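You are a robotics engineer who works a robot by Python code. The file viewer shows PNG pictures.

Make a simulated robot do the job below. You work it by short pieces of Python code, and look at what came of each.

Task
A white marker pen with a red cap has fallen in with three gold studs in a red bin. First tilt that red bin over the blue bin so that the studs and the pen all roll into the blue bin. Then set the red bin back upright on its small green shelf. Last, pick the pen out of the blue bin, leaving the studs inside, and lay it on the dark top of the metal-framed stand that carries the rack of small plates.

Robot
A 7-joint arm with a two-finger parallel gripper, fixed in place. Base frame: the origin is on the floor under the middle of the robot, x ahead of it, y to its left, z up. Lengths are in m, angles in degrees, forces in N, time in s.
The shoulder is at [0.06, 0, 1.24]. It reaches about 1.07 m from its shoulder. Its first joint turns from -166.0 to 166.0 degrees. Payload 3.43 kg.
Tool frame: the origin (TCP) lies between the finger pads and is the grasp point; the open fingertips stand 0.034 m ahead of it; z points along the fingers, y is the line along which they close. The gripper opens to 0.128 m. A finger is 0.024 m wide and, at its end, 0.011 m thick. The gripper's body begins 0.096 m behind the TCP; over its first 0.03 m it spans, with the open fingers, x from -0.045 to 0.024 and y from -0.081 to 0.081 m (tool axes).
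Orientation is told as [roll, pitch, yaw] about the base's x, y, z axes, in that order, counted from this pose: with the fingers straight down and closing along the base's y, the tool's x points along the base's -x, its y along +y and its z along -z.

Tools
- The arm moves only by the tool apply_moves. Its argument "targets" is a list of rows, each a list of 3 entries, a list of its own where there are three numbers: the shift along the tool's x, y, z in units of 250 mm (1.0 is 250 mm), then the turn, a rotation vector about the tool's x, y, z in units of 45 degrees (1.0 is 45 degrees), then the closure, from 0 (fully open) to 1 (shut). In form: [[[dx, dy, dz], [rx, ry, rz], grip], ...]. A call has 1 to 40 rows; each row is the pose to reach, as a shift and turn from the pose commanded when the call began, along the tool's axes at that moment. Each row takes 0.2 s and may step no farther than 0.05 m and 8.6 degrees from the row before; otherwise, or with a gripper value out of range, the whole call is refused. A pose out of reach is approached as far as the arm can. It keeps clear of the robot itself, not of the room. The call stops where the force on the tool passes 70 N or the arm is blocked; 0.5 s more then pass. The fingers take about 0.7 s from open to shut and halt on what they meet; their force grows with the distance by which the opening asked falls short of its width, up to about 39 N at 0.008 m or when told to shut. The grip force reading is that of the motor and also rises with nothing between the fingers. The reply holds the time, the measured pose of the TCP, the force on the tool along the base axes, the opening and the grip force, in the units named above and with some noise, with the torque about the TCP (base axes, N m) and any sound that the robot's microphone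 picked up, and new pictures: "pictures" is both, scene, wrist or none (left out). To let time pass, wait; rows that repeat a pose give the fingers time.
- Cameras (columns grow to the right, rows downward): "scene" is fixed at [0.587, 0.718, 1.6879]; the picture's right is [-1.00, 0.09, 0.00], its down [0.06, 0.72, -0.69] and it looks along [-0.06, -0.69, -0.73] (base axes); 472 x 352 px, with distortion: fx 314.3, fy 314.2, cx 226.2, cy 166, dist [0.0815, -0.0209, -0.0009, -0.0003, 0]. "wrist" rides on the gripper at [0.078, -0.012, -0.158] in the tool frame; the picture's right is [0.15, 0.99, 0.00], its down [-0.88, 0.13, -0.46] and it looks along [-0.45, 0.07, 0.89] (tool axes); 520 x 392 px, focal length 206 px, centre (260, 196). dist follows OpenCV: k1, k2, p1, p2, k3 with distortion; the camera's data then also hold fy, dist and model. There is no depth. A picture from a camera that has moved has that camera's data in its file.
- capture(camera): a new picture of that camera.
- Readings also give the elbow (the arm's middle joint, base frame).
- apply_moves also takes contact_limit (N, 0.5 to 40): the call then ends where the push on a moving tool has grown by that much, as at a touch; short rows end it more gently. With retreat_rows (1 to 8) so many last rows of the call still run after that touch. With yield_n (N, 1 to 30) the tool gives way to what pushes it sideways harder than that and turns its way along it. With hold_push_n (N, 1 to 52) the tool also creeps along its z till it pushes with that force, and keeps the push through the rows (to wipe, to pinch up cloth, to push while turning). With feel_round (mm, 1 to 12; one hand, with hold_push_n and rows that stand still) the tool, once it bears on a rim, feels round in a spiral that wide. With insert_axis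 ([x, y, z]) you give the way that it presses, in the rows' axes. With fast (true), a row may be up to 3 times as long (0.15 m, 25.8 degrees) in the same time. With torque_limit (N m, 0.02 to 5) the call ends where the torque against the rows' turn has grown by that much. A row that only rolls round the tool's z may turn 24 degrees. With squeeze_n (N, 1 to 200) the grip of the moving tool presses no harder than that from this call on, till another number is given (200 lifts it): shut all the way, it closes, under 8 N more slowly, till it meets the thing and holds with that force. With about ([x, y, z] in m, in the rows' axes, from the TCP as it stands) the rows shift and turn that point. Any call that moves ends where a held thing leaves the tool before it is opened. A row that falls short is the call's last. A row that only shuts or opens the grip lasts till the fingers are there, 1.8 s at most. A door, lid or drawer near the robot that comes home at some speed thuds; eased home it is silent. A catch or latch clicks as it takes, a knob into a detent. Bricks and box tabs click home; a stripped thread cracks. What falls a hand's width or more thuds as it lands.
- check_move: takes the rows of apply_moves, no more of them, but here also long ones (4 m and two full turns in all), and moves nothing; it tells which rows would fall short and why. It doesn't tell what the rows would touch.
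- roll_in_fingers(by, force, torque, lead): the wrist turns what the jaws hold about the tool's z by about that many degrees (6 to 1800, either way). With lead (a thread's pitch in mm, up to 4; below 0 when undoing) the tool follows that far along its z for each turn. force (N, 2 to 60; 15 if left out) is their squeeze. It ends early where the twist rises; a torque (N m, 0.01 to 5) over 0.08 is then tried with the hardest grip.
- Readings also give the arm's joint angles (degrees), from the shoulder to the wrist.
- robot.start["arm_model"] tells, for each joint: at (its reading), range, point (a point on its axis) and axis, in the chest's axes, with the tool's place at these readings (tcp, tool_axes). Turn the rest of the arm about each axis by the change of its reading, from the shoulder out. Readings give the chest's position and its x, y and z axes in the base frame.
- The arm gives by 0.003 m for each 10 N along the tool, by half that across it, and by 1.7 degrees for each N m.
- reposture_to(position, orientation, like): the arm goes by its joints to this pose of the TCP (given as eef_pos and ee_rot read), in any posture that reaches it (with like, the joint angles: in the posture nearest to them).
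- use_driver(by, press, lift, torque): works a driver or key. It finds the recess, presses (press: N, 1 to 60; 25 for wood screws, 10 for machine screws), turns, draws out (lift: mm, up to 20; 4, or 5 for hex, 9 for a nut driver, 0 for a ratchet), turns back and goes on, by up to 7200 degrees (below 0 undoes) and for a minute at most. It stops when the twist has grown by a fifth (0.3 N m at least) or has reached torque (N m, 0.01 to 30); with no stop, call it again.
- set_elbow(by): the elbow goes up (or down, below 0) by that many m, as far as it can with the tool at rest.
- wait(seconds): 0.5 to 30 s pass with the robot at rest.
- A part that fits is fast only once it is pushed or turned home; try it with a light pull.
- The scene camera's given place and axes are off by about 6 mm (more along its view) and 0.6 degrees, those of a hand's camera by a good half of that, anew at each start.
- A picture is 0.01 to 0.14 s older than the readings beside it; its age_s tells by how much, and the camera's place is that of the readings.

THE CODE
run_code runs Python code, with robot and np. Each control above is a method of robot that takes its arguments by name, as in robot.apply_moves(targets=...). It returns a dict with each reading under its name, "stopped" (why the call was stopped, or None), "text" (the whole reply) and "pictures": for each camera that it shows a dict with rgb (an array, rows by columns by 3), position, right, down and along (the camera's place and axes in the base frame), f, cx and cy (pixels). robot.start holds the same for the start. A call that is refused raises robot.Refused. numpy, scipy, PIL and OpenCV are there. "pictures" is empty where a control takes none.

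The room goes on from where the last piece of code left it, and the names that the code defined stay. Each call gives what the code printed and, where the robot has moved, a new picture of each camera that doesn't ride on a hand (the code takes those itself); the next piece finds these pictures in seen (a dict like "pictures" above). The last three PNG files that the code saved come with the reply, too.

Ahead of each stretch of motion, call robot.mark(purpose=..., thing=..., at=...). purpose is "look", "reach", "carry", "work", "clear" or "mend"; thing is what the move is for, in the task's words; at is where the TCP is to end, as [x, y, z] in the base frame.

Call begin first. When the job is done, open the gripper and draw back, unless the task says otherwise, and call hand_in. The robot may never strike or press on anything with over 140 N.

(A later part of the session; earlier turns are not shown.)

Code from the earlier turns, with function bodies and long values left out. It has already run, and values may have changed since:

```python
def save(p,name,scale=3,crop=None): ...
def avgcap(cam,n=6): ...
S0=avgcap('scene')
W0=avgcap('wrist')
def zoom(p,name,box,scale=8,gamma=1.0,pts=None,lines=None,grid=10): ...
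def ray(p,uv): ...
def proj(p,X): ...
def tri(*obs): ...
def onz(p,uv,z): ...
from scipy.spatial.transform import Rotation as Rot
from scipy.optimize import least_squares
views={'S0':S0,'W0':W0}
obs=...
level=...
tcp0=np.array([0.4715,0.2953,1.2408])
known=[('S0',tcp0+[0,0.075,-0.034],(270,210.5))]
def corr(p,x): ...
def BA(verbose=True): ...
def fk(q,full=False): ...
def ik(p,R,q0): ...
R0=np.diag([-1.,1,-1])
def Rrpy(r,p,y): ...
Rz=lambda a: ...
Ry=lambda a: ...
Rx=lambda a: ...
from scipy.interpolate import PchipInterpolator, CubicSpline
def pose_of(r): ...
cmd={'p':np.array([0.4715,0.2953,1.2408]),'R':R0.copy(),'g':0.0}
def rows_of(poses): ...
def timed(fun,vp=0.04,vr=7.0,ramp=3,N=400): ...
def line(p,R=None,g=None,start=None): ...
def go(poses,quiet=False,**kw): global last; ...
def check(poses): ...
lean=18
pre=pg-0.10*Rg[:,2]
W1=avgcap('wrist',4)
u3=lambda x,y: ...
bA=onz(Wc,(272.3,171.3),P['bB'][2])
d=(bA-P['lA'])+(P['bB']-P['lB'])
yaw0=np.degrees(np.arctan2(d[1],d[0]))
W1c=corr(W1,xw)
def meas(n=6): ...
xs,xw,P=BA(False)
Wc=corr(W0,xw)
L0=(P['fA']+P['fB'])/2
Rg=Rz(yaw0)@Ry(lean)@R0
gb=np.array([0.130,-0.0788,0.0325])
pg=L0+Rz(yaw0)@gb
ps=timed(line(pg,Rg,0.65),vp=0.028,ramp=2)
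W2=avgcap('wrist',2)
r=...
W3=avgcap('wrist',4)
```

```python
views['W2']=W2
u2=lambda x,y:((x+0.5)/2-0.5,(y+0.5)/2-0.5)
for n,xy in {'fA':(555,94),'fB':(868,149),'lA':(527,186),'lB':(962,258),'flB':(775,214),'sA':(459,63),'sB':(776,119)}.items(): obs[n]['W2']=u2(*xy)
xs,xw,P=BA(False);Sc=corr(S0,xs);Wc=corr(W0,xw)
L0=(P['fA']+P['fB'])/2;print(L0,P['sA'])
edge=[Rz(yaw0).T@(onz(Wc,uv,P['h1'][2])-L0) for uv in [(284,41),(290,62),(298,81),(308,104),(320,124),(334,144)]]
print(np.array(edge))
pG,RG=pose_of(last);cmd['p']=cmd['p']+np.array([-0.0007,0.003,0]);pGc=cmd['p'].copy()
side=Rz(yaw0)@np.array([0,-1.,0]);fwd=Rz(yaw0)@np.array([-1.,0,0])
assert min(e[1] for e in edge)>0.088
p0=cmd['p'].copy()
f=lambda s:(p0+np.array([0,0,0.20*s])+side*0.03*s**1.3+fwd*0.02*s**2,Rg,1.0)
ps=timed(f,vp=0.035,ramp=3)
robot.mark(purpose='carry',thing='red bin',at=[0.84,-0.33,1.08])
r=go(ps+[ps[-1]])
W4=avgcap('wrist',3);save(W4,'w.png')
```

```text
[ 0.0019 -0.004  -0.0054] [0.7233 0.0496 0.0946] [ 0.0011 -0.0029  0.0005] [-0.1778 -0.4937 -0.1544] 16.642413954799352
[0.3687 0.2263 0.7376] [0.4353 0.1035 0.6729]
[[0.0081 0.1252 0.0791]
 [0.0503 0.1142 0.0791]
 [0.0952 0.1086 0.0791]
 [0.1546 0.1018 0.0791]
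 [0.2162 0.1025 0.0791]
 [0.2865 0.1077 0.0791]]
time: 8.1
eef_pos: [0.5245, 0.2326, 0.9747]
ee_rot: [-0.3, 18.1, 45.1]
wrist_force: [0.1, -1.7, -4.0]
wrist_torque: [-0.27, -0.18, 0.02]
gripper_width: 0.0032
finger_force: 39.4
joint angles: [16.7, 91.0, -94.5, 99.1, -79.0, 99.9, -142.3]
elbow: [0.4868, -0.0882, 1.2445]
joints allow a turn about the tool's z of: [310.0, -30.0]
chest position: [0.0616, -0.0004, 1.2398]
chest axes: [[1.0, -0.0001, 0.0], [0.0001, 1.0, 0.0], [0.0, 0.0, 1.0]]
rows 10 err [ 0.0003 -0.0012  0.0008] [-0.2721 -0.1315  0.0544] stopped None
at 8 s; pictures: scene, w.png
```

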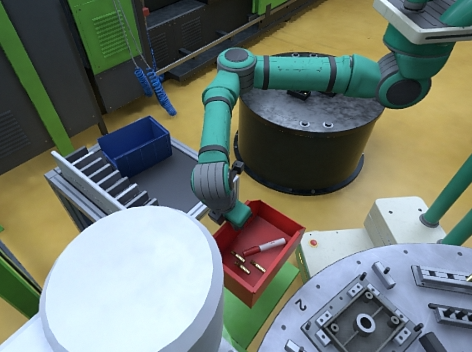

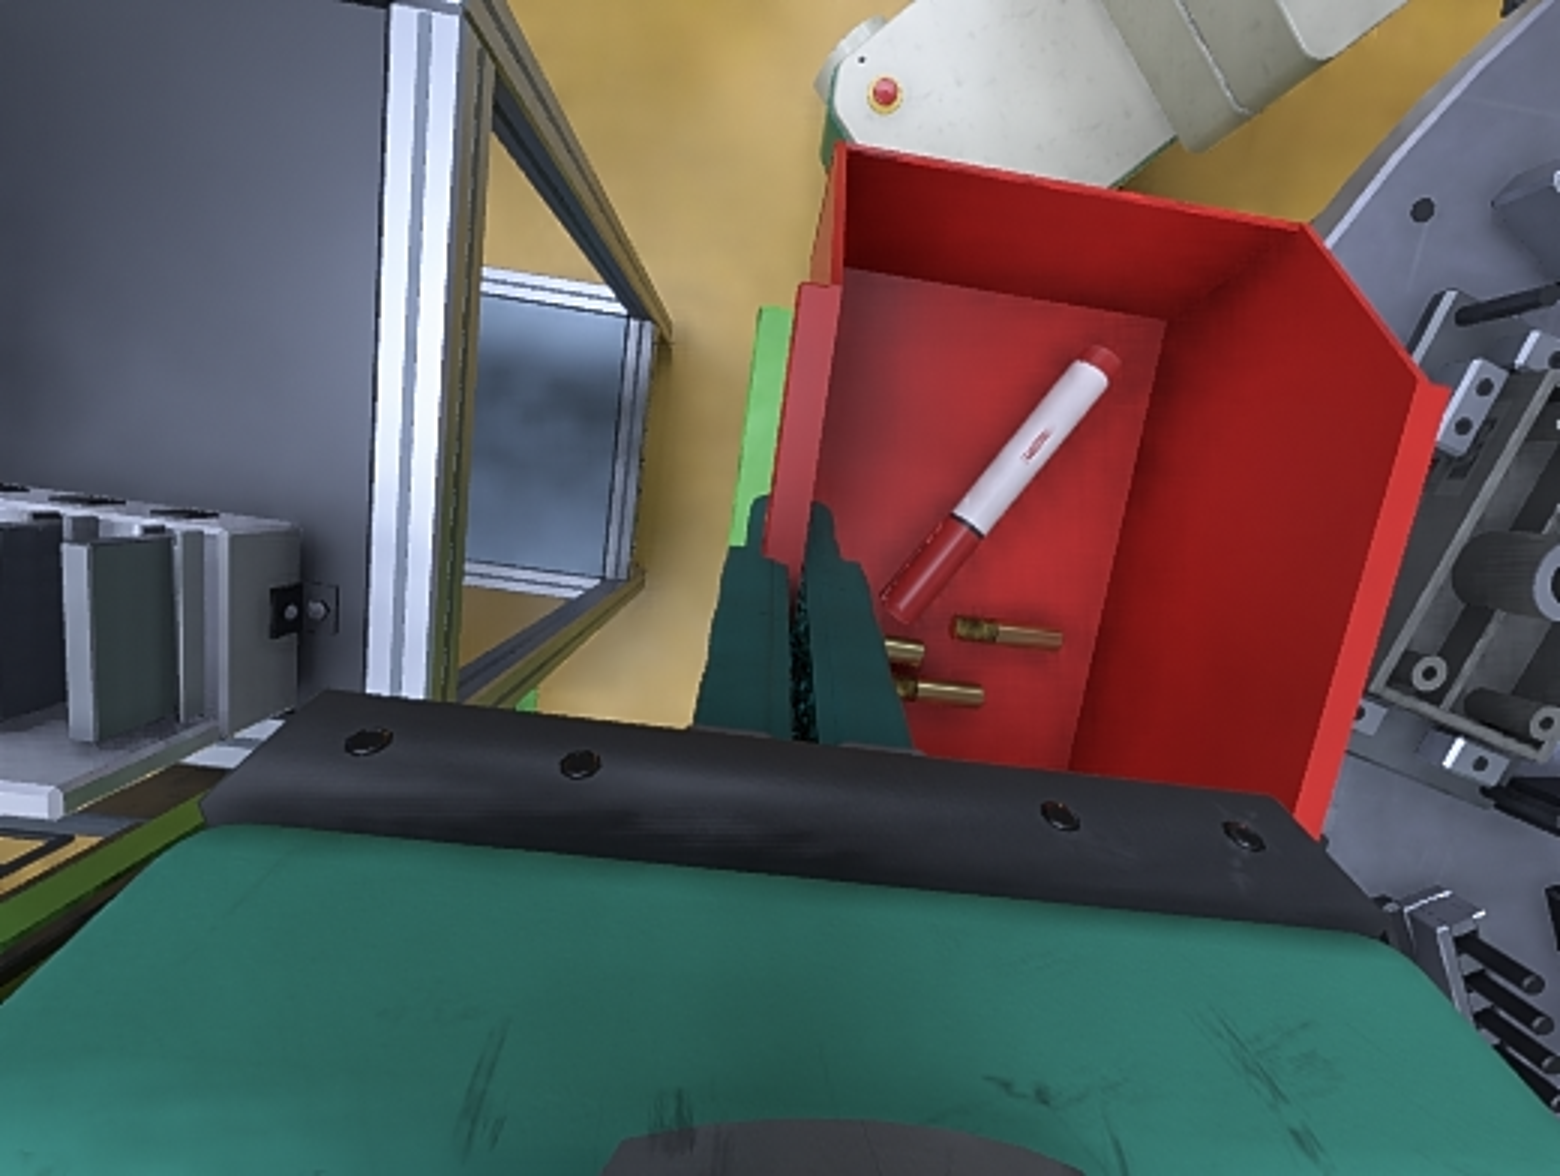

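```python
def BA(verbose=True):
    global VC
    names=list(obs);wv=[k for k in views if k[0]=='W'];m=12+6*len(wv)
    X0=np.array([tri(*[(views[v],uv) for v,uv in obs[n].items()])[0] for n in names])
    def cams(x): return {k:corr(p,x[:6] if k[0]=='S' else x[6:12]+x[12+6*wv.index(k):18+6*wv.index(k)]) for k,p in views.items()}
    def res(x,split=False):
        V=cams(x);P=dict(zip(names,x[m:].reshape(-1,3)))
        r=list(x[:3]/[.005,.005,.009])+list(x[3:6]/np.radians(.5))+list(x[6:9]/.003)+list(x[9:12]/np.radians(.3))
        r+=list((x[12:m].reshape(-1,6)/([.0012]*3+[np.radians(.15)]*3)).ravel())
        e={}
        for v in V:
            ns=[n for n in names if v in obs[n]]
            if not ns: continue
            d=proj(V[v],np.array([P[n] for n in ns]))-np.array([obs[n][v] for n in ns])
            for n,dd in zip(ns,d): e[n,v]=dd
            r+=list(d.ravel()/0.5)
        for l in level:
            z=np.array([P[n][2] for n in l]);r+=list((z-z.mean())/0.001)
        for v,X,uv in known:
            d=proj(V[v],X)[0]-uv; e['known'+str(uv),v]=d; r+=list(d/0.9)
        return e if split else np.array(r)
    s=least_squares(res,np.r_[np.zeros(m),X0.ravel()],loss='soft_l1',f_scale=2,x_scale=0.01)
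    P=dict(zip(names,s.x[m:].reshape(-1,3)));e=res(s.x,True);VC=cams(s.x)
    print(s.x[:3],np.degrees(s.x[3:6]),s.x[6:9],np.degrees(s.x[9:12]),s.cost)
    for n in names:
        if verbose is True or (verbose and n in verbose): print(n,P[n],[np.round(e[n,v],1) for v in obs[n]])
    return s.x[:6],s.x[6:12],P
views['W4']=W4
obs['c2']['W4']=u3(391,4);obs['c4']['W4']=u3(461,14);obs['sA']['W4']=u3(759,307)
xs,xw,P=BA(['c2','c4','B1','B2','B3','fA','fB','sA']);Sc=VC['S0'];Wc=VC['W0']
for uv in [(172,112),(147,93),(150,70)]:
    o,v=ray(Sc,uv)
    for t in (0.9,1.1,1.3,1.5,1.7,2.0,2.3): print(uv,t,o+v*t,proj(Wc,o+v*t)[0].round())
print('rack panel top',[onz(VC['W4'],u3(55,788),z) for z in (0.9,0.95,0.98)],[ (onz(Sc,(53,151),z),onz(Sc,(125,208),z)) for z in (0.9,0.95,0.98)])
S1=avgcap('scene',4);zoom(S1,'a.png',(0,0,260,180),5,0.6,grid=20)
```

```text
[ 0.002  -0.0061 -0.0053] [ 0.5062 -0.0169  0.0147] [0.001  0.0003 0.0003] [-0.0359 -0.204  -0.024 ] 12.467971553144658
fA [0.425  0.1755 0.7407] [array([ 0.1, -0.2]), array([-0.1,  0.2]), array([0.2, 0.2]), array([-0. , -0.1])]
fB [0.3153 0.2833 0.741 ] [array([0.2, 0.2]), array([-0.2,  0.1]), array([-0., -0.]), array([-0., -0.])]
sA [0.4359 0.1072 0.6762] [array([-0.3, -0.1]), array([ 0. , -0.3]), array([-0.1, -0.1]), array([-0. , -0.1]), array([0.3, 0.4])]
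c2 [ 0.5176 -0.1038  0.7759] [array([-0.1,  0.3]), array([ 0.3, -0.4]), array([-0.2, -0.1])]
c4 [ 0.4907 -0.0793  0.7759] [array([-0.6,  0.1]), array([-0. ,  0.1]), array([ 0.2, -0.1])]
B1 [ 0.7286 -0.2599  0.8936] [array([0.2, 0. ]), array([-0. ,  0.2])]
B2 [ 0.813  -0.3781  0.8938] [array([-0.2, -0.2]), array([ 0.1, -0.2])]
B3 [ 0.7319 -0.26    0.7727] [array([0.1, 0.2]), array([-0.1,  0.1])]
(172, 112) 0.9 [ 0.6726 -0.0081  1.1706] [ 40. 264.]
(172, 112) 1.1 [ 0.6921 -0.1694  1.0539] [ 13. 218.]
(172, 112) 1.3 [ 0.7116 -0.3306  0.9372] [ -2. 191.]
(172, 112) 1.5 [ 0.7311 -0.4918  0.8205] [-13. 172.]
(172, 112) 1.7 [ 0.7506 -0.6531  0.7037] [-20. 159.]
(172, 112) 2.0 [ 0.7798 -0.8949  0.5286] [-28. 145.]
(172, 112) 2.3 [ 0.809  -1.1368  0.3535] [-34. 135.]
(147, 93) 0.9 [ 0.7334 -0.0314  1.2191] [  4. 319.]
(147, 93) 1.1 [ 0.7664 -0.1977  1.1132] [-21. 266.]
(147, 93) 1.3 [ 0.7994 -0.3641  1.0072] [-35. 234.]
(147, 93) 1.5 [ 0.8324 -0.5305  0.9013] [-45. 213.]
(147, 93) 1.7 [ 0.8654 -0.6969  0.7953] [-52. 198.]
(147, 93) 2.0 [ 0.9149 -0.9465  0.6364] [-59. 183.]
(147, 93) 2.3 [ 0.9644 -1.1961  0.4774] [-64. 172.]
(150, 70) 0.9 [ 0.7191 -0.0629  1.2679] [-77. 350.]
(150, 70) 1.1 [ 0.7489 -0.2363  1.1728] [-98. 284.]
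(150, 70) 1.3 [ 0.7787 -0.4096  1.0776] [-110.  245.]
(150, 70) 1.5 [ 0.8085 -0.583   0.9825] [-118.  220.]
(150, 70) 1.7 [ 0.8383 -0.7564  0.8874] [-123.  202.]
(150, 70) 2.0 [ 0.883  -1.0165  0.7447] [-129.  184.]
(150, 70) 2.3 [ 0.9277 -1.2766  0.602 ] [-133.  171.]
rack panel top [array([0.8199, 0.1332, 0.9   ]), array([0.7585, 0.1486, 0.95  ]), array([0.7217, 0.1579, 0.98  ])] [(array([ 1.1342, -0.1773,  0.9   ]), array([0.846 , 0.1045, 0.9   ])), (array([ 1.0997, -0.1211,  0.95  ]), array([0.8296, 0.143 , 0.95  ])), (array([ 1.079 , -0.0873,  0.98  ]), array([0.8198, 0.1661, 0.98  ]))]
at 8 s; pictures: a.png
```

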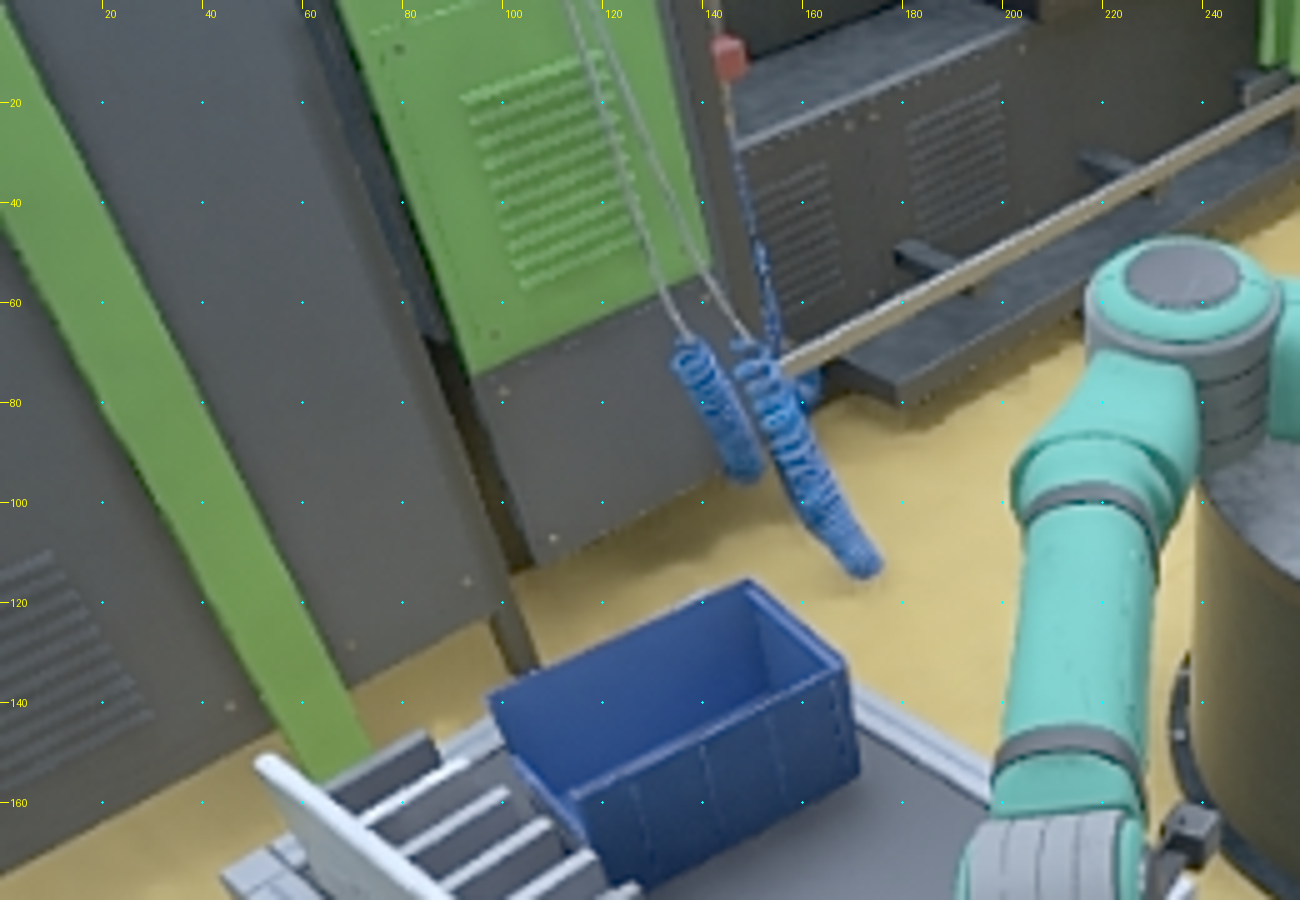

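```python
L0=(P['fA']+P['fB'])/2
gb=Rz(yaw0).T@(np.array([0.5172,0.2697,0.7739])-L0);print(gb)
Rgb=Ry(lean)@R0
zb=P['B1'][2]
Bc=np.array([onz(Sc,uv,zb) for uv in [(168.3,132),(149.3,115),(96.3,139),(113.5,158.5)]]);Bm=Bc.mean(0);print(Bc,Bm)
print('pen len',np.linalg.norm(onz(VC['W1'],(340.5,111),0.69)-onz(VC['W1'],(289,175.5),0.69)))
yawP=-54.0;back=Rz(yawP)@np.array([1.,0,0])
def binpose(L,yaw,th):
    Rb=Rz(yaw)@Ry(-th);return np.array(L)+Rb@gb,Rb@Rgb
Lpre=Bm+back*0.028;Lpre[2]=0.955
pe,_=binpose(Lpre,yawP,52);print(pe)
ks=[0,0.35,0.7,1]
sp=CubicSpline(ks,np.array([cmd['p'],[0.60,0.04,1.065],[0.735,-0.21,1.095],pe]),bc_type='natural')
sy=PchipInterpolator(ks,[yaw0,12,-30,yawP]);st=PchipInterpolator(ks,[0,2,22,52])
carry=lambda s:(sp(s),Rz(float(sy(s)))@Ry(-float(st(s)))@Rgb,1.0)
ps=timed(carry,vp=0.035,vr=6,ramp=3)
cor=np.array([[x,y,z] for x,z in [(0,0),(0.012,-0.063),(0.25,-0.063),(0.257,0.05)] for y in (-0.08,0.08)])
q=np.array(last['joint angles'])
for p,R,g in ps[::2]+ps[-1:]:
    C=p+(cor-gb)@(R@Rgb.T).T;q,e=ik(p,R,q)
    print(p,'low',C[C[:,2].argmin()],'col',np.linalg.norm(C[:,:2]-[0.68,0.56],axis=1).min().round(2),q.round(),round(e,1))
check(ps)
```

```text
[ 0.1323 -0.0758  0.033 ]
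[[ 0.7295 -0.2602  0.8936]
 [ 0.8121 -0.3772  0.8936]
 [ 0.999  -0.24    0.8936]
 [ 0.9184 -0.127   0.8936]] [ 0.8647 -0.2511  0.8936]
pen len 0.13645924331820708
[ 0.8524 -0.3632  1.0796]
[0.5266 0.2269 0.9781] low [0.4429 0.1404 0.882 ] col 0.22 [  17.   97. -100.   99.  -74.   93. -143.] 0.0
[0.5387 0.1921 0.9985] low [0.4467 0.1149 0.9023] col 0.22 [  22.   99.  -99.  100.  -71.   93. -142.] 0.0
[0.5596 0.1356 1.0287] low [0.4564 0.0759 0.9313] col 0.24 [  29.  101.  -97.  100.  -69.   94. -139.] 0.0
[0.5834 0.0775 1.0531] low [0.4726 0.0369 0.9541] col 0.3 [  36.  103.  -95.   98.  -67.   95. -138.] 0.0
[0.6102 0.0182 1.0706] low [ 0.4962 -0.003   0.9694] col 0.37 [  41.  103.  -94.   94.  -66.   96. -137.] 0.0
[ 0.6394 -0.0414  1.0823] low [ 0.5292 -0.0425  0.9748] col 0.46 [  46.  103.  -93.   90.  -68.   96. -135.] 0.0
[ 0.6706 -0.1007  1.0899] low [ 0.5711 -0.084   0.9735] col 0.49 [  50.  103.  -92.   85.  -71.   94. -133.] 0.0
[ 0.7036 -0.1591  1.094 ] low [ 0.62   -0.1301  0.9681] col 0.53 [  52.  102.  -91.   81.  -77.   92. -130.] 0.0
[ 0.7392 -0.2164  1.0949] low [ 0.6738 -0.182   0.9599] col 0.59 [  53.  101.  -90.   75.  -84.   90. -127.] 0.0
[ 0.7762 -0.2692  1.0923] low [ 0.7313 -0.2378  0.9484] col 0.66 [  52.   99.  -89.   70.  -92.   87. -123.] 0.0
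[ 0.8109 -0.3136  1.0873] low [ 0.7863 -0.2937  0.9366] col 0.73 [  51.   97.  -90.   65. -103.   83. -118.] 0.0
[ 0.8401 -0.3486  1.082 ] low [ 0.8315 -0.3444  0.9283] col 0.8 [  48.   96.  -91.   61. -112.   79. -113.] 0.0
[ 0.8524 -0.3632  1.0796] low [ 0.85   -0.3669  0.9257] col 0.83 [  47.   96.  -93.   59. -115.   77. -111.] 0.0
[ 0.8524 -0.3632  1.0796] low [ 0.85   -0.3669  0.9257] col 0.83 [  47.   96.  -93.   59. -115.   77. -111.] 0.0
every row is in reach
at 8 s; pictures: scene
```

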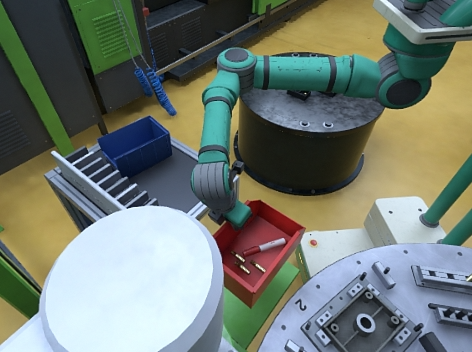

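```python
ps=timed(carry,vp=0.035,vr=5.5,ramp=3)
robot.mark(purpose='carry',thing='red bin',at=list(map(float,pe)))
r=go(ps)
W5=avgcap('wrist',3);S5=avgcap('scene',3);save(W5,'w.png');zoom(S5,'a.png',(40,20,260,220),5,0.7,grid=20)
```

```text
time: 14.6
eef_pos: [0.8512, -0.3634, 1.0804]
ee_rot: [0.0, -33.7, -53.9]
wrist_force: [-0.2, 0.0, -4.7]
wrist_torque: [-0.04, 0.29, 0.0]
gripper_width: 0.0032
finger_force: 39.1
joint angles: [46.5, 100.1, -101.4, 58.9, -107.1, 72.6, -109.1]
elbow: [0.383, -0.2851, 1.31]
joints allow a turn about the tool's z of: [300.0, -60.0]
chest position: [0.0616, -0.0006, 1.2398]
chest axes: [[1.0, -0.0001, -0.0001], [0.0001, 1.0, 0.0001], [0.0001, -0.0001, 1.0]]
rows 26 err [-0.0012 -0.0002  0.0008] [0.2426 0.1765 0.1   ] stopped None
at 15 s; pictures: scene, w.png, a.png
```

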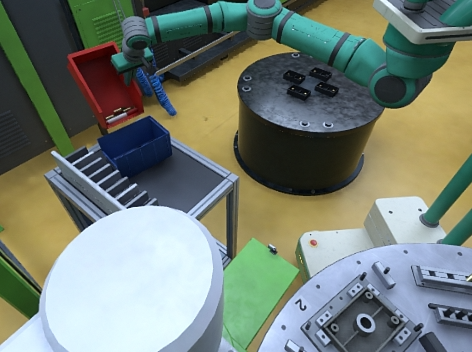

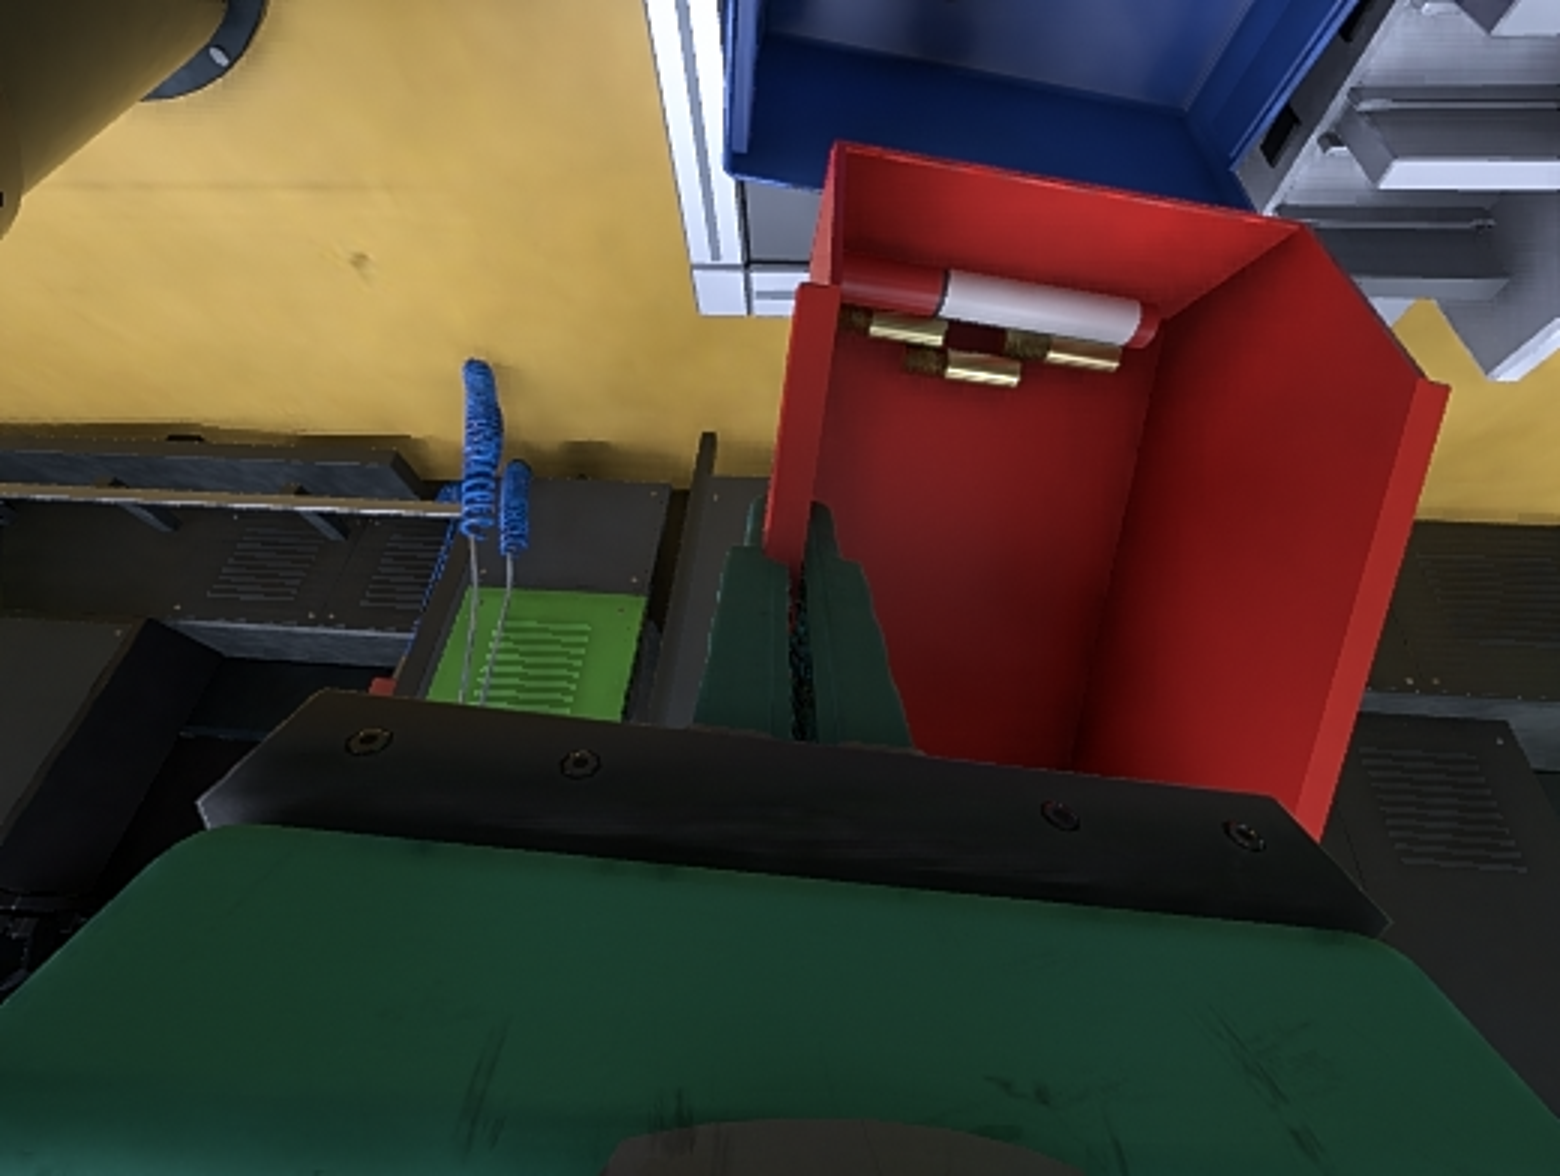

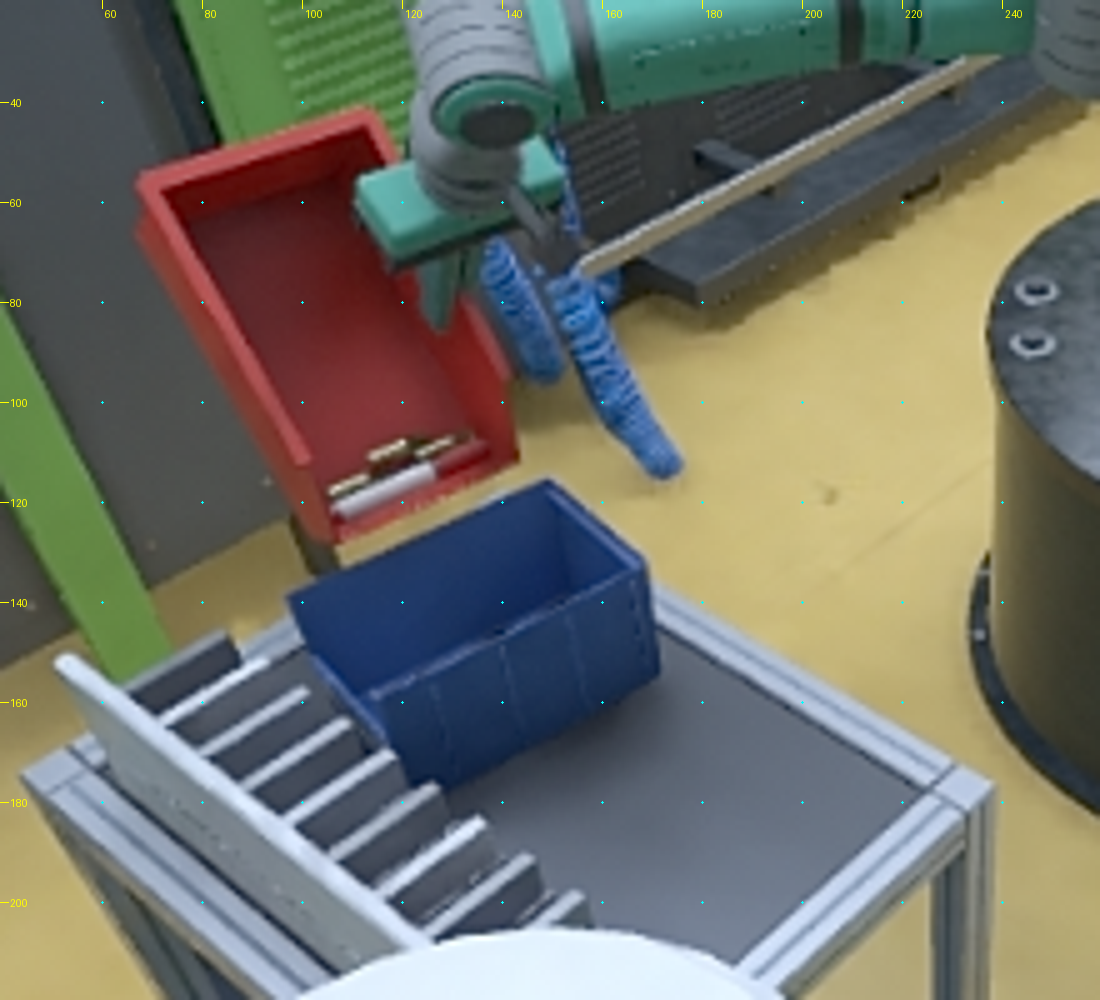

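```python
views['W5']=W5
obs['B2']['W5']=u3(724,176);obs['bolt']['W5']=u3(219,55)
obs['spot']={'S0':(205.3,118.6),'W5':u3(359,262)}
obs['r1']={'S0':(143.5,111.7),'W5':u3(836,141)};obs['r2']={'S0':(105.5,128.3),'W5':u3(1305,223)}
obs['c7']={'W0':(12,207.5),'W5':u3(699,315)};level[6].append('c7')
xs,xw,P=BA(['c2','c7','B1','B2','B3','r1','r2','spot','bolt']);Sc=VC['S0']
zb=P['B2'][2]
Bc=np.array([onz(Sc,uv,zb) for uv in [(168.3,132),(149.3,115),(96.3,139),(113.5,158.5)]]);Bm=Bc.mean(0);print(Bc,Bm)
RB=Rz(yawP)
loc=lambda X:(np.array(X)-Bm)@RB
print(loc(Bc),loc(P['r1']),loc(P['r2']),loc(Lpre))
print('floor',[loc(onz(VC['W5'],u3(*xy),0.776)) for xy in [(762,32),(1187,110)]])
```

```text
[ 0.0033 -0.0055 -0.0052] [ 0.5163 -0.1292 -0.1997] [0.0011 0.0021 0.0025] [ 0.5163 -0.1705 -0.0482] 99.29531598089618
c2 [ 0.5176 -0.1049  0.7755] [array([0.1, 0.1]), array([ 0.3, -0.3]), array([-0.3,  0. ])]
B1 [ 0.7307 -0.2606  0.8915] [array([0.2, 0.1]), array([-0.1,  0.2])]
B2 [ 0.816  -0.3785  0.8916] [array([-0.3, -0.1]), array([0.1, 0. ]), array([-0.1, -0. ])]
B3 [ 0.7341 -0.2632  0.7681] [array([0.1, 0.2]), array([-0.1,  0.1])]
bolt [ 0.3416 -1.2606 -0.1238] [array([-0.4, -0.2]), array([-0.8, -0.7]), array([16.5, -1. ])]
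spot [ 0.5858 -1.3537  0.1098] [array([-0.5,  0.5]), array([-0.4,  0.2])]
r1 [ 0.8213 -0.3175  0.9527] [array([-0., -0.]), array([-0., -0.])]
r2 [ 0.9492 -0.227   0.9508] [array([0., 0.]), array([0., 0.])]
c7 [ 0.8863 -0.5208  0.7757] [array([0.5, 0.1]), array([-0.4,  0.2])]
[[ 0.7315 -0.261   0.8916]
 [ 0.8147 -0.3777  0.8916]
 [ 1.0012 -0.2393  0.8916]
 [ 0.9201 -0.1265  0.8916]] [ 0.8669 -0.2511  0.8916]
[[-0.0716 -0.1153  0.    ]
 [ 0.0717 -0.1166  0.    ]
 [ 0.0694  0.1157  0.    ]
 [-0.0695  0.1163  0.    ]] [ 0.0269 -0.0759  0.061 ] [0.0289 0.0808 0.0591] [ 0.0267 -0.0017  0.0634]
floor [array([ 0.0627, -0.1105, -0.1156]), array([ 0.0639,  0.1131, -0.1156])]
at 15 s; pictures: none, as the robot has not moved
```

```python
del obs['bolt']['W5']
xs,xw,P=BA(['c2','c7','B1','B2','B3','r1','r2','spot','bolt']);Sc=VC['S0']
zb=P['B2'][2]
Bc=np.array([onz(Sc,uv,zb) for uv in [(168.3,132),(149.3,115),(96.3,139),(113.5,158.5)]]);Bm=Bc.mean(0);print(Bm,loc(P['r1']),loc(P['r2']))
assert abs(zb-0.893)<0.006
def Lof(th):
    s=np.clip((th-52)/28,0,1);s=1-(1-s)**1.3
    L=Lpre+back*0.008*s;L[2]=0.955-0.040*s;return L
pourpose=lambda th:binpose(Lof(th),yawP,th)+(1.0,)
ths=[53.5,56,59.5,63.5,67.5,71,74,76.5,78.5,80.5,82.5,84.5,86.5,88.5,90.5,92,93]
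ps=[pourpose(t) for t in ths]
print([round((p+(cor-gb)@(R@Rgb.T).T)[:,2].min()-zb,3) for p,R,g in ps])
c=robot.check_move(targets=rows_of(ps))['text'];print(c)
if 'every row' in c:
    robot.mark(purpose='work',thing='red bin, tilted over the blue bin',at=list(map(float,ps[-1][0])))
    r=go(ps)
    W6=avgcap('wrist',3);S6=avgcap('scene',3);save(W6,'w.png');zoom(S6,'a.png',(40,20,260,220),5,0.7,grid=20)
```

```text
[ 0.0014 -0.0052 -0.005 ] [ 0.5563  0.0073 -0.0802] [ 0.0009  0.0005 -0.    ] [ 0.0083 -0.167  -0.0176] 13.848845132568123
c2 [ 0.5176 -0.1046  0.7754] [array([-0.1,  0.3]), array([ 0.3, -0.4]), array([-0.3, -0. ])]
B1 [ 0.7297 -0.2619  0.8919] [array([0.1, 0. ]), array([-0. ,  0.1])]
B2 [ 0.8151 -0.3809  0.892 ] [array([-0.5, -0.3]), array([ 0.1, -0.1]), array([-0.1, -0.1])]
B3 [ 0.7321 -0.2603  0.7726] [array([0.1, 0.1]), array([-0.1,  0.1])]
bolt [ 0.3552 -1.0866  0.0349] [array([0. , 0.1]), array([-0.,  0.])]
spot [ 0.5747 -1.4813  0.0213] [array([ 0.1, -0.2]), array([ 0.1, -0.1])]
r1 [ 0.8198 -0.3181  0.9534] [array([-0.1, -0. ]), array([-0., -0.])]
r2 [ 0.9461 -0.2267  0.9511] [array([0.4, 0.3]), array([0. , 0.1])]
c7 [ 0.8875 -0.526   0.7752] [array([-0.1,  0.1]), array([-0. , -0.1])]
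[ 0.8654 -0.2524  0.892 ] [ 0.0264 -0.0755  0.0614] [0.0267 0.0805 0.0591]
[np.float64(0.032), np.float64(0.03), np.float64(0.028), np.float64(0.026), np.float64(0.024), np.float64(0.023), np.float64(0.023), np.float64(0.023), np.float64(0.023), np.float64(0.023), np.float64(0.023), np.float64(0.023), np.float64(0.023), np.float64(0.023), np.float64(0.023), np.float64(0.023), np.float64(0.023)]
every row is in reach
time: 18.2
eef_pos: [0.8021, -0.2931, 1.0452]
ee_rot: [-0.5, -74.9, -53.5]
wrist_force: [0.0, -0.2, -3.2]
wrist_torque: [0.02, 0.31, 0.0]
gripper_width: 0.0032
finger_force: 38.7
joint angles: [46.9, 100.5, -120.0, 93.9, -154.3, 86.9, -59.6]
elbow: [0.3813, -0.2933, 1.299]
joints allow a turn about the tool's z of: [240.0, -130.0]
chest position: [0.0616, -0.0006, 1.2398]
chest axes: [[1.0, -0.0001, 0.0], [0.0001, 1.0, 0.0001], [0.0, -0.0001, 1.0]]
heard: thud, thud, thud, thud
rows 17 err [ 0.001  -0.0006 -0.0002] [0.0039 0.1638 0.0171] stopped None
at 20 s; pictures: scene, w.png, a.png
```

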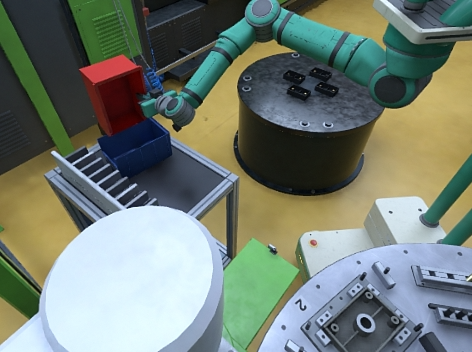

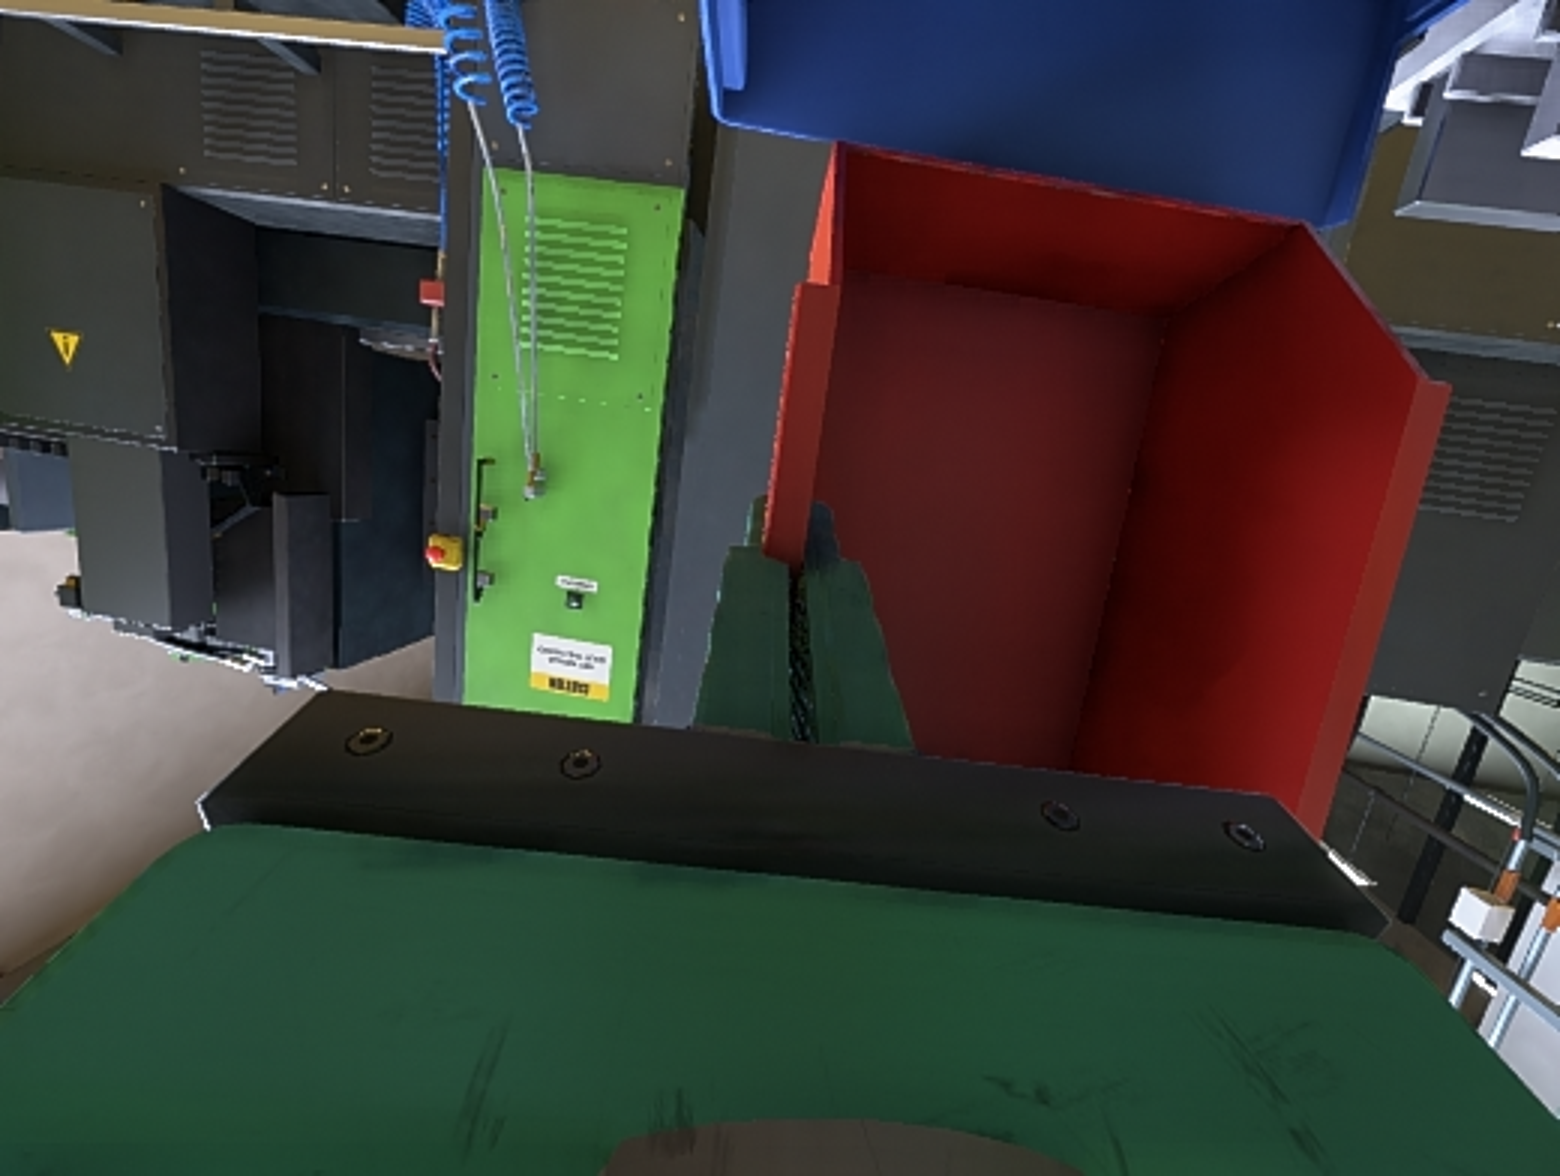

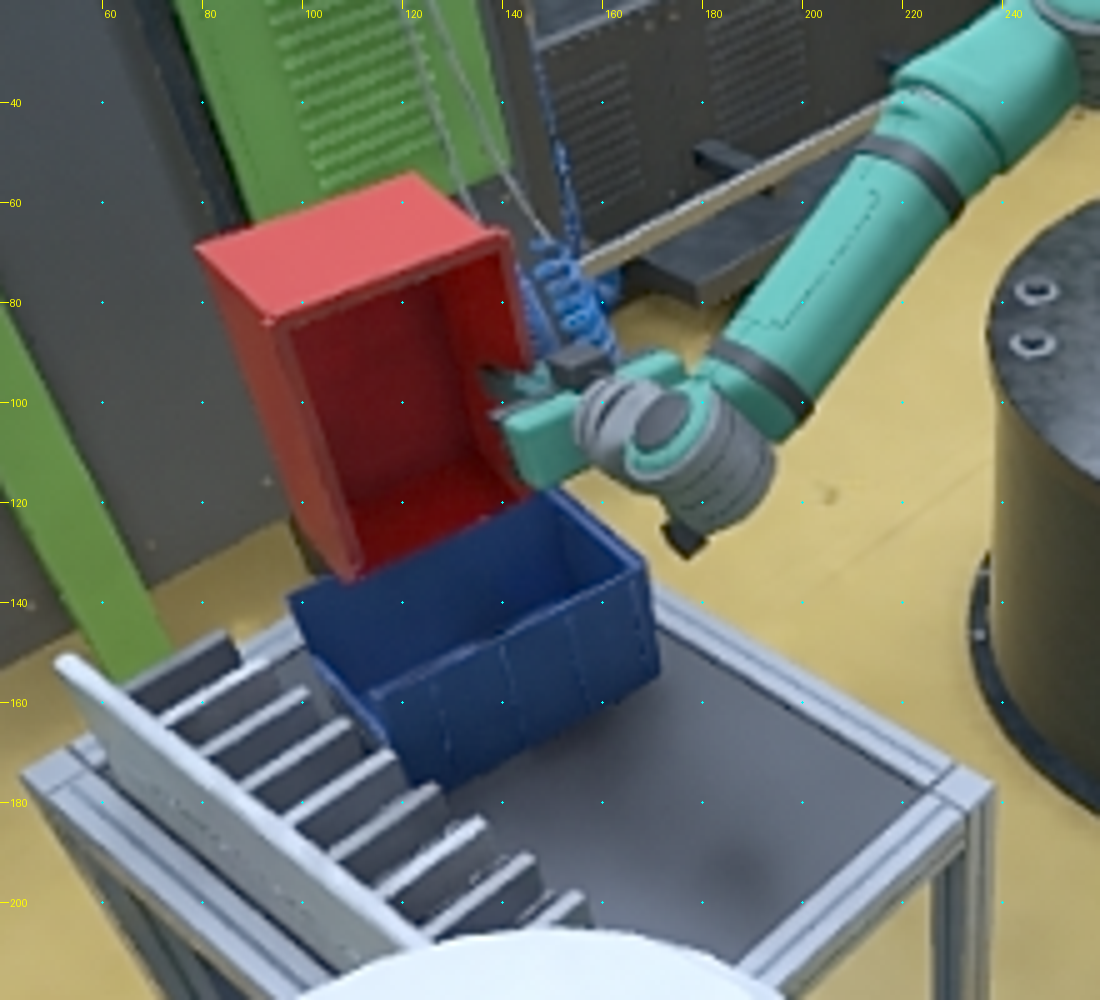

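```python
pset=np.array([0.5178,0.2685,0.7739])
ks=[0,0.16,0.38,0.58,0.76,0.88,1]
pts=np.array([cmd['p'],[0.775,-0.245,1.085],[0.675,-0.10,1.095],[0.575,0.09,1.05],[0.527,0.232,0.965],pset+side*0.012+fwd*0.004+[0,0,0.10],pset+[0,0,0.012]])
sp2=PchipInterpolator(ks,pts)
sy2=PchipInterpolator(ks,[yawP,-47,-17,20,yaw0,yaw0,yaw0]);st2=PchipInterpolator(ks,[93,68,30,6,0,0,0])
ret=lambda s:(sp2(s),Rz(float(sy2(s)))@Ry(-float(st2(s)))@Rgb,1.0)
ps=timed(ret,vp=0.038,vr=7,ramp=3)
q=np.array(last['joint angles'])
for p,R,g in ps:
    C=p+(cor-gb)@(R@Rgb.T).T;q,e=ik(p,R,q)
    print(p,'low',C[C[:,2].argmin()],'col',np.linalg.norm(C[:,:2]-[0.68,0.56],axis=1).min().round(2),'ymax',((C-L0)@Rz(yaw0))[:,1].max().round(3),q.round(),round(e,1))
check(ps)
```

```text
[ 0.8005 -0.2907  1.0492] low [ 0.8183 -0.3222  0.9177] col 0.78 ymax -0.652 [  46.  103. -122.   94. -150.   85.  -58.] 0.0
[ 0.7985 -0.2862  1.0565] low [ 0.8119 -0.3113  0.9231] col 0.78 ymax -0.655 [  48.  103. -119.   95. -148.   84.  -61.] 0.0
[ 0.7942 -0.2779  1.0665] low [ 0.8008 -0.2933  0.9312] col 0.78 ymax -0.657 [  50.  103. -113.   97. -144.   83.  -67.] 0.0
[ 0.7865 -0.2645  1.0772] low [ 0.8248 -0.317   0.9376] col 0.76 ymax -0.644 [  53.  102. -106.   98. -139.   83.  -74.] 0.0
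[ 0.7777 -0.2496  1.0839] low [ 0.8074 -0.2885  0.9379] col 0.72 ymax -0.612 [  55.  100. -100.   99. -134.   83.  -81.] 0.0
[ 0.7677 -0.2334  1.087 ] low [ 0.7878 -0.2593  0.9366] col 0.69 ymax -0.579 [  56.   99.  -96.  100. -128.   83.  -87.] 0.0
[ 0.7553 -0.2156  1.0893] low [ 0.7652 -0.2299  0.9363] col 0.65 ymax -0.535 [  58.   98.  -92.  101. -122.   84.  -92.] 0.0
[ 0.7416 -0.1966  1.0911] low [ 0.7405 -0.201   0.9373] col 0.61 ymax -0.489 [  58.   98.  -89.  101. -116.   84.  -97.] 0.0
[ 0.727  -0.1765  1.0926] low [ 0.7142 -0.1732  0.9392] col 0.57 ymax -0.443 [  59.   97.  -87.  102. -110.   85. -102.] 0.0
[ 0.7119 -0.1555  1.0938] low [ 0.6869 -0.1465  0.9421] col 0.54 ymax -0.396 [  59.   98.  -86.  102. -104.   85. -107.] 0.0
[ 0.6965 -0.1333  1.0945] low [ 0.6589 -0.1212  0.9458] col 0.52 ymax -0.351 [  58.   98.  -85.  102.  -98.   86. -111.] 0.0
[ 0.681  -0.1097  1.095 ] low [ 0.6308 -0.0968  0.95  ] col 0.49 ymax -0.306 [  57.   99.  -85.  102.  -93.   87. -115.] 0.0
[ 0.6655 -0.0842  1.0943] low [ 0.6033 -0.0732  0.9539] col 0.47 ymax -0.262 [  55.   99.  -85.  102.  -88.   88. -119.] 0.0
[ 0.6498 -0.0574  1.091 ] low [ 0.5766 -0.0507  0.9557] col 0.46 ymax -0.22 [  53.  100.  -86.  102.  -83.   90. -122.] 0.0
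[ 0.634  -0.0295  1.0856] low [ 0.551  -0.0294  0.9559] col 0.45 ymax -0.18 [  51.  101.  -87.  102.  -80.   91. -125.] 0.0
[ 0.6183 -0.0006  1.0785] low [ 0.5272 -0.0091  0.9547] col 0.4 ymax -0.143 [  48.  101.  -88.  102.  -76.   91. -128.] 0.0
[0.6027 0.0296 1.0699] low [0.5054 0.0107 0.9521] col 0.36 ymax -0.107 [  45.  101.  -90.  102.  -74.   92. -131.] 0.0
[0.5874 0.0614 1.0598] low [0.4864 0.0307 0.9477] col 0.31 ymax -0.074 [  41.  101.  -91.  103.  -72.   93. -133.] 0.0
[0.5734 0.0941 1.0485] low [0.4719 0.0512 0.9409] col 0.28 ymax -0.045 [  36.  101.  -93.  103.  -71.   93. -135.] 0.0
[0.5608 0.1269 1.0358] low [0.4618 0.0716 0.9317] col 0.25 ymax -0.019 [  32.  101.  -95.  103.  -71.   93. -138.] 0.0
[0.5492 0.1592 1.0212] low [0.4546 0.0917 0.9201] col 0.23 ymax 0.003 [  27.  100.  -97.  102.  -71.   94. -140.] 0.0
[0.5386 0.1905 1.0038] low [0.4498 0.1122 0.9054] col 0.22 ymax 0.021 [  22.   99.  -98.  101.  -72.   93. -143.] 0.0
[0.53   0.2191 0.9816] low [0.4466 0.1328 0.8852] col 0.22 ymax 0.038 [  18.   98. -101.  100.  -73.   93. -144.] 0.0
[0.5261 0.2386 0.9505] low [0.4442 0.1504 0.8545] col 0.22 ymax 0.052 [  15.   96. -103.   98.  -75.   91. -144.] 0.0
[0.5248 0.2491 0.9147] low [0.443  0.161  0.8187] col 0.21 ymax 0.06 [  13.   93. -105.   96.  -78.   89. -144.] 0.0
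[0.5237 0.2565 0.8782] low [0.4418 0.1683 0.7822] col 0.21 ymax 0.066 [  12.   90. -107.   95.  -81.   88. -144.] 0.0
[0.5217 0.2625 0.8414] low [0.4398 0.1744 0.7454] col 0.21 ymax 0.072 [  10.   87. -108.   92.  -83.   86. -144.] 0.0
[0.5199 0.2662 0.8137] low [0.438  0.178  0.7177] col 0.21 ymax 0.076 [  10.   84. -109.   91.  -86.   86. -144.] 0.0
[0.5185 0.2679 0.7952] low [0.4366 0.1797 0.6992] col 0.21 ymax 0.078 [   9.   82. -110.   89.  -87.   85. -144.] 0.0
[0.5178 0.2685 0.7859] low [0.4359 0.1803 0.6899] col 0.21 ymax 0.079 [   9.   81. -110.   89.  -88.   85. -145.] 0.0
every row is in reach
at 20 s; pictures: scene
```

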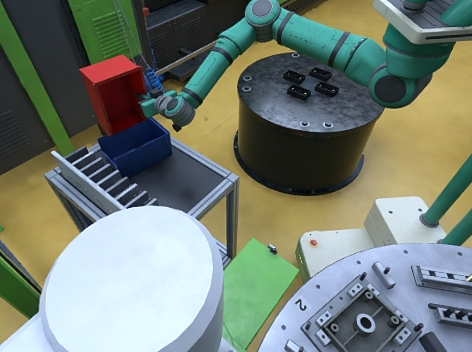

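```python
robot.mark(purpose='carry',thing='red bin, back onto its green shelf',at=list(map(float,pset)))
r=go(ps)
if not r['stopped']:
    r=go([(pset+[0,0,dz],Rg,1.0) for dz in (0.008,0.004,0.001,-0.002)],contact_limit=4)
W7=avgcap('wrist',3);save(W7,'w.png',2)
```

```text
time: 26.2
eef_pos: [0.5159, 0.2683, 0.7853]
ee_rot: [0.0, 17.9, 45.1]
wrist_force: [0.0, -0.8, -2.3]
wrist_torque: [-0.24, -0.08, 0.02]
gripper_width: 0.0032
finger_force: 39.2
joint angles: [8.8, 81.9, -110.5, 89.0, -87.3, 84.0, -144.4]
elbow: [0.4889, -0.0304, 1.1665]
joints allow a turn about the tool's z of: [330.0, -20.0]
chest position: [0.0616, -0.0003, 1.2398]
chest axes: [[1.0, 0.0, 0.0], [0.0, 1.0, -0.0001], [0.0, 0.0001, 1.0]]
rows 30 err [-0.0019 -0.0002 -0.0006] [ 0.0709 -0.0706 -0.0385] stopped None
time: 27.7
eef_pos: [0.518, 0.2682, 0.7758]
ee_rot: [0.0, 18.2, 45.0]
wrist_force: [1.2, -0.5, -3.3]
wrist_torque: [-0.15, -0.11, 0.02]
gripper_width: 0.0032
finger_force: 38.9
joint angles: [8.5, 81.1, -111.1, 88.0, -87.7, 83.5, -145.0]
elbow: [0.4888, -0.028, 1.1628]
joints allow a turn about the tool's z of: [330.0, -20.0]
chest position: [0.0616, -0.0004, 1.2398]
chest axes: [[1.0, -0.0001, 0.0], [0.0001, 1.0, 0.0], [0.0, 0.0, 1.0]]
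stopped in row 4: the force on the tool changed by as much as was asked; the commanded pose now lies on the row's line, as far along as the tool got
rows 4 err [ 0.0002 -0.0003  0.0039] [-0.1416  0.1413 -0.1385] stopped stopped in row 4: the force on the tool changed by as much as was asked; the commanded pose now lies on the row's line, as far along as the tool got
at 28 s; pictures: scene, w.png
```

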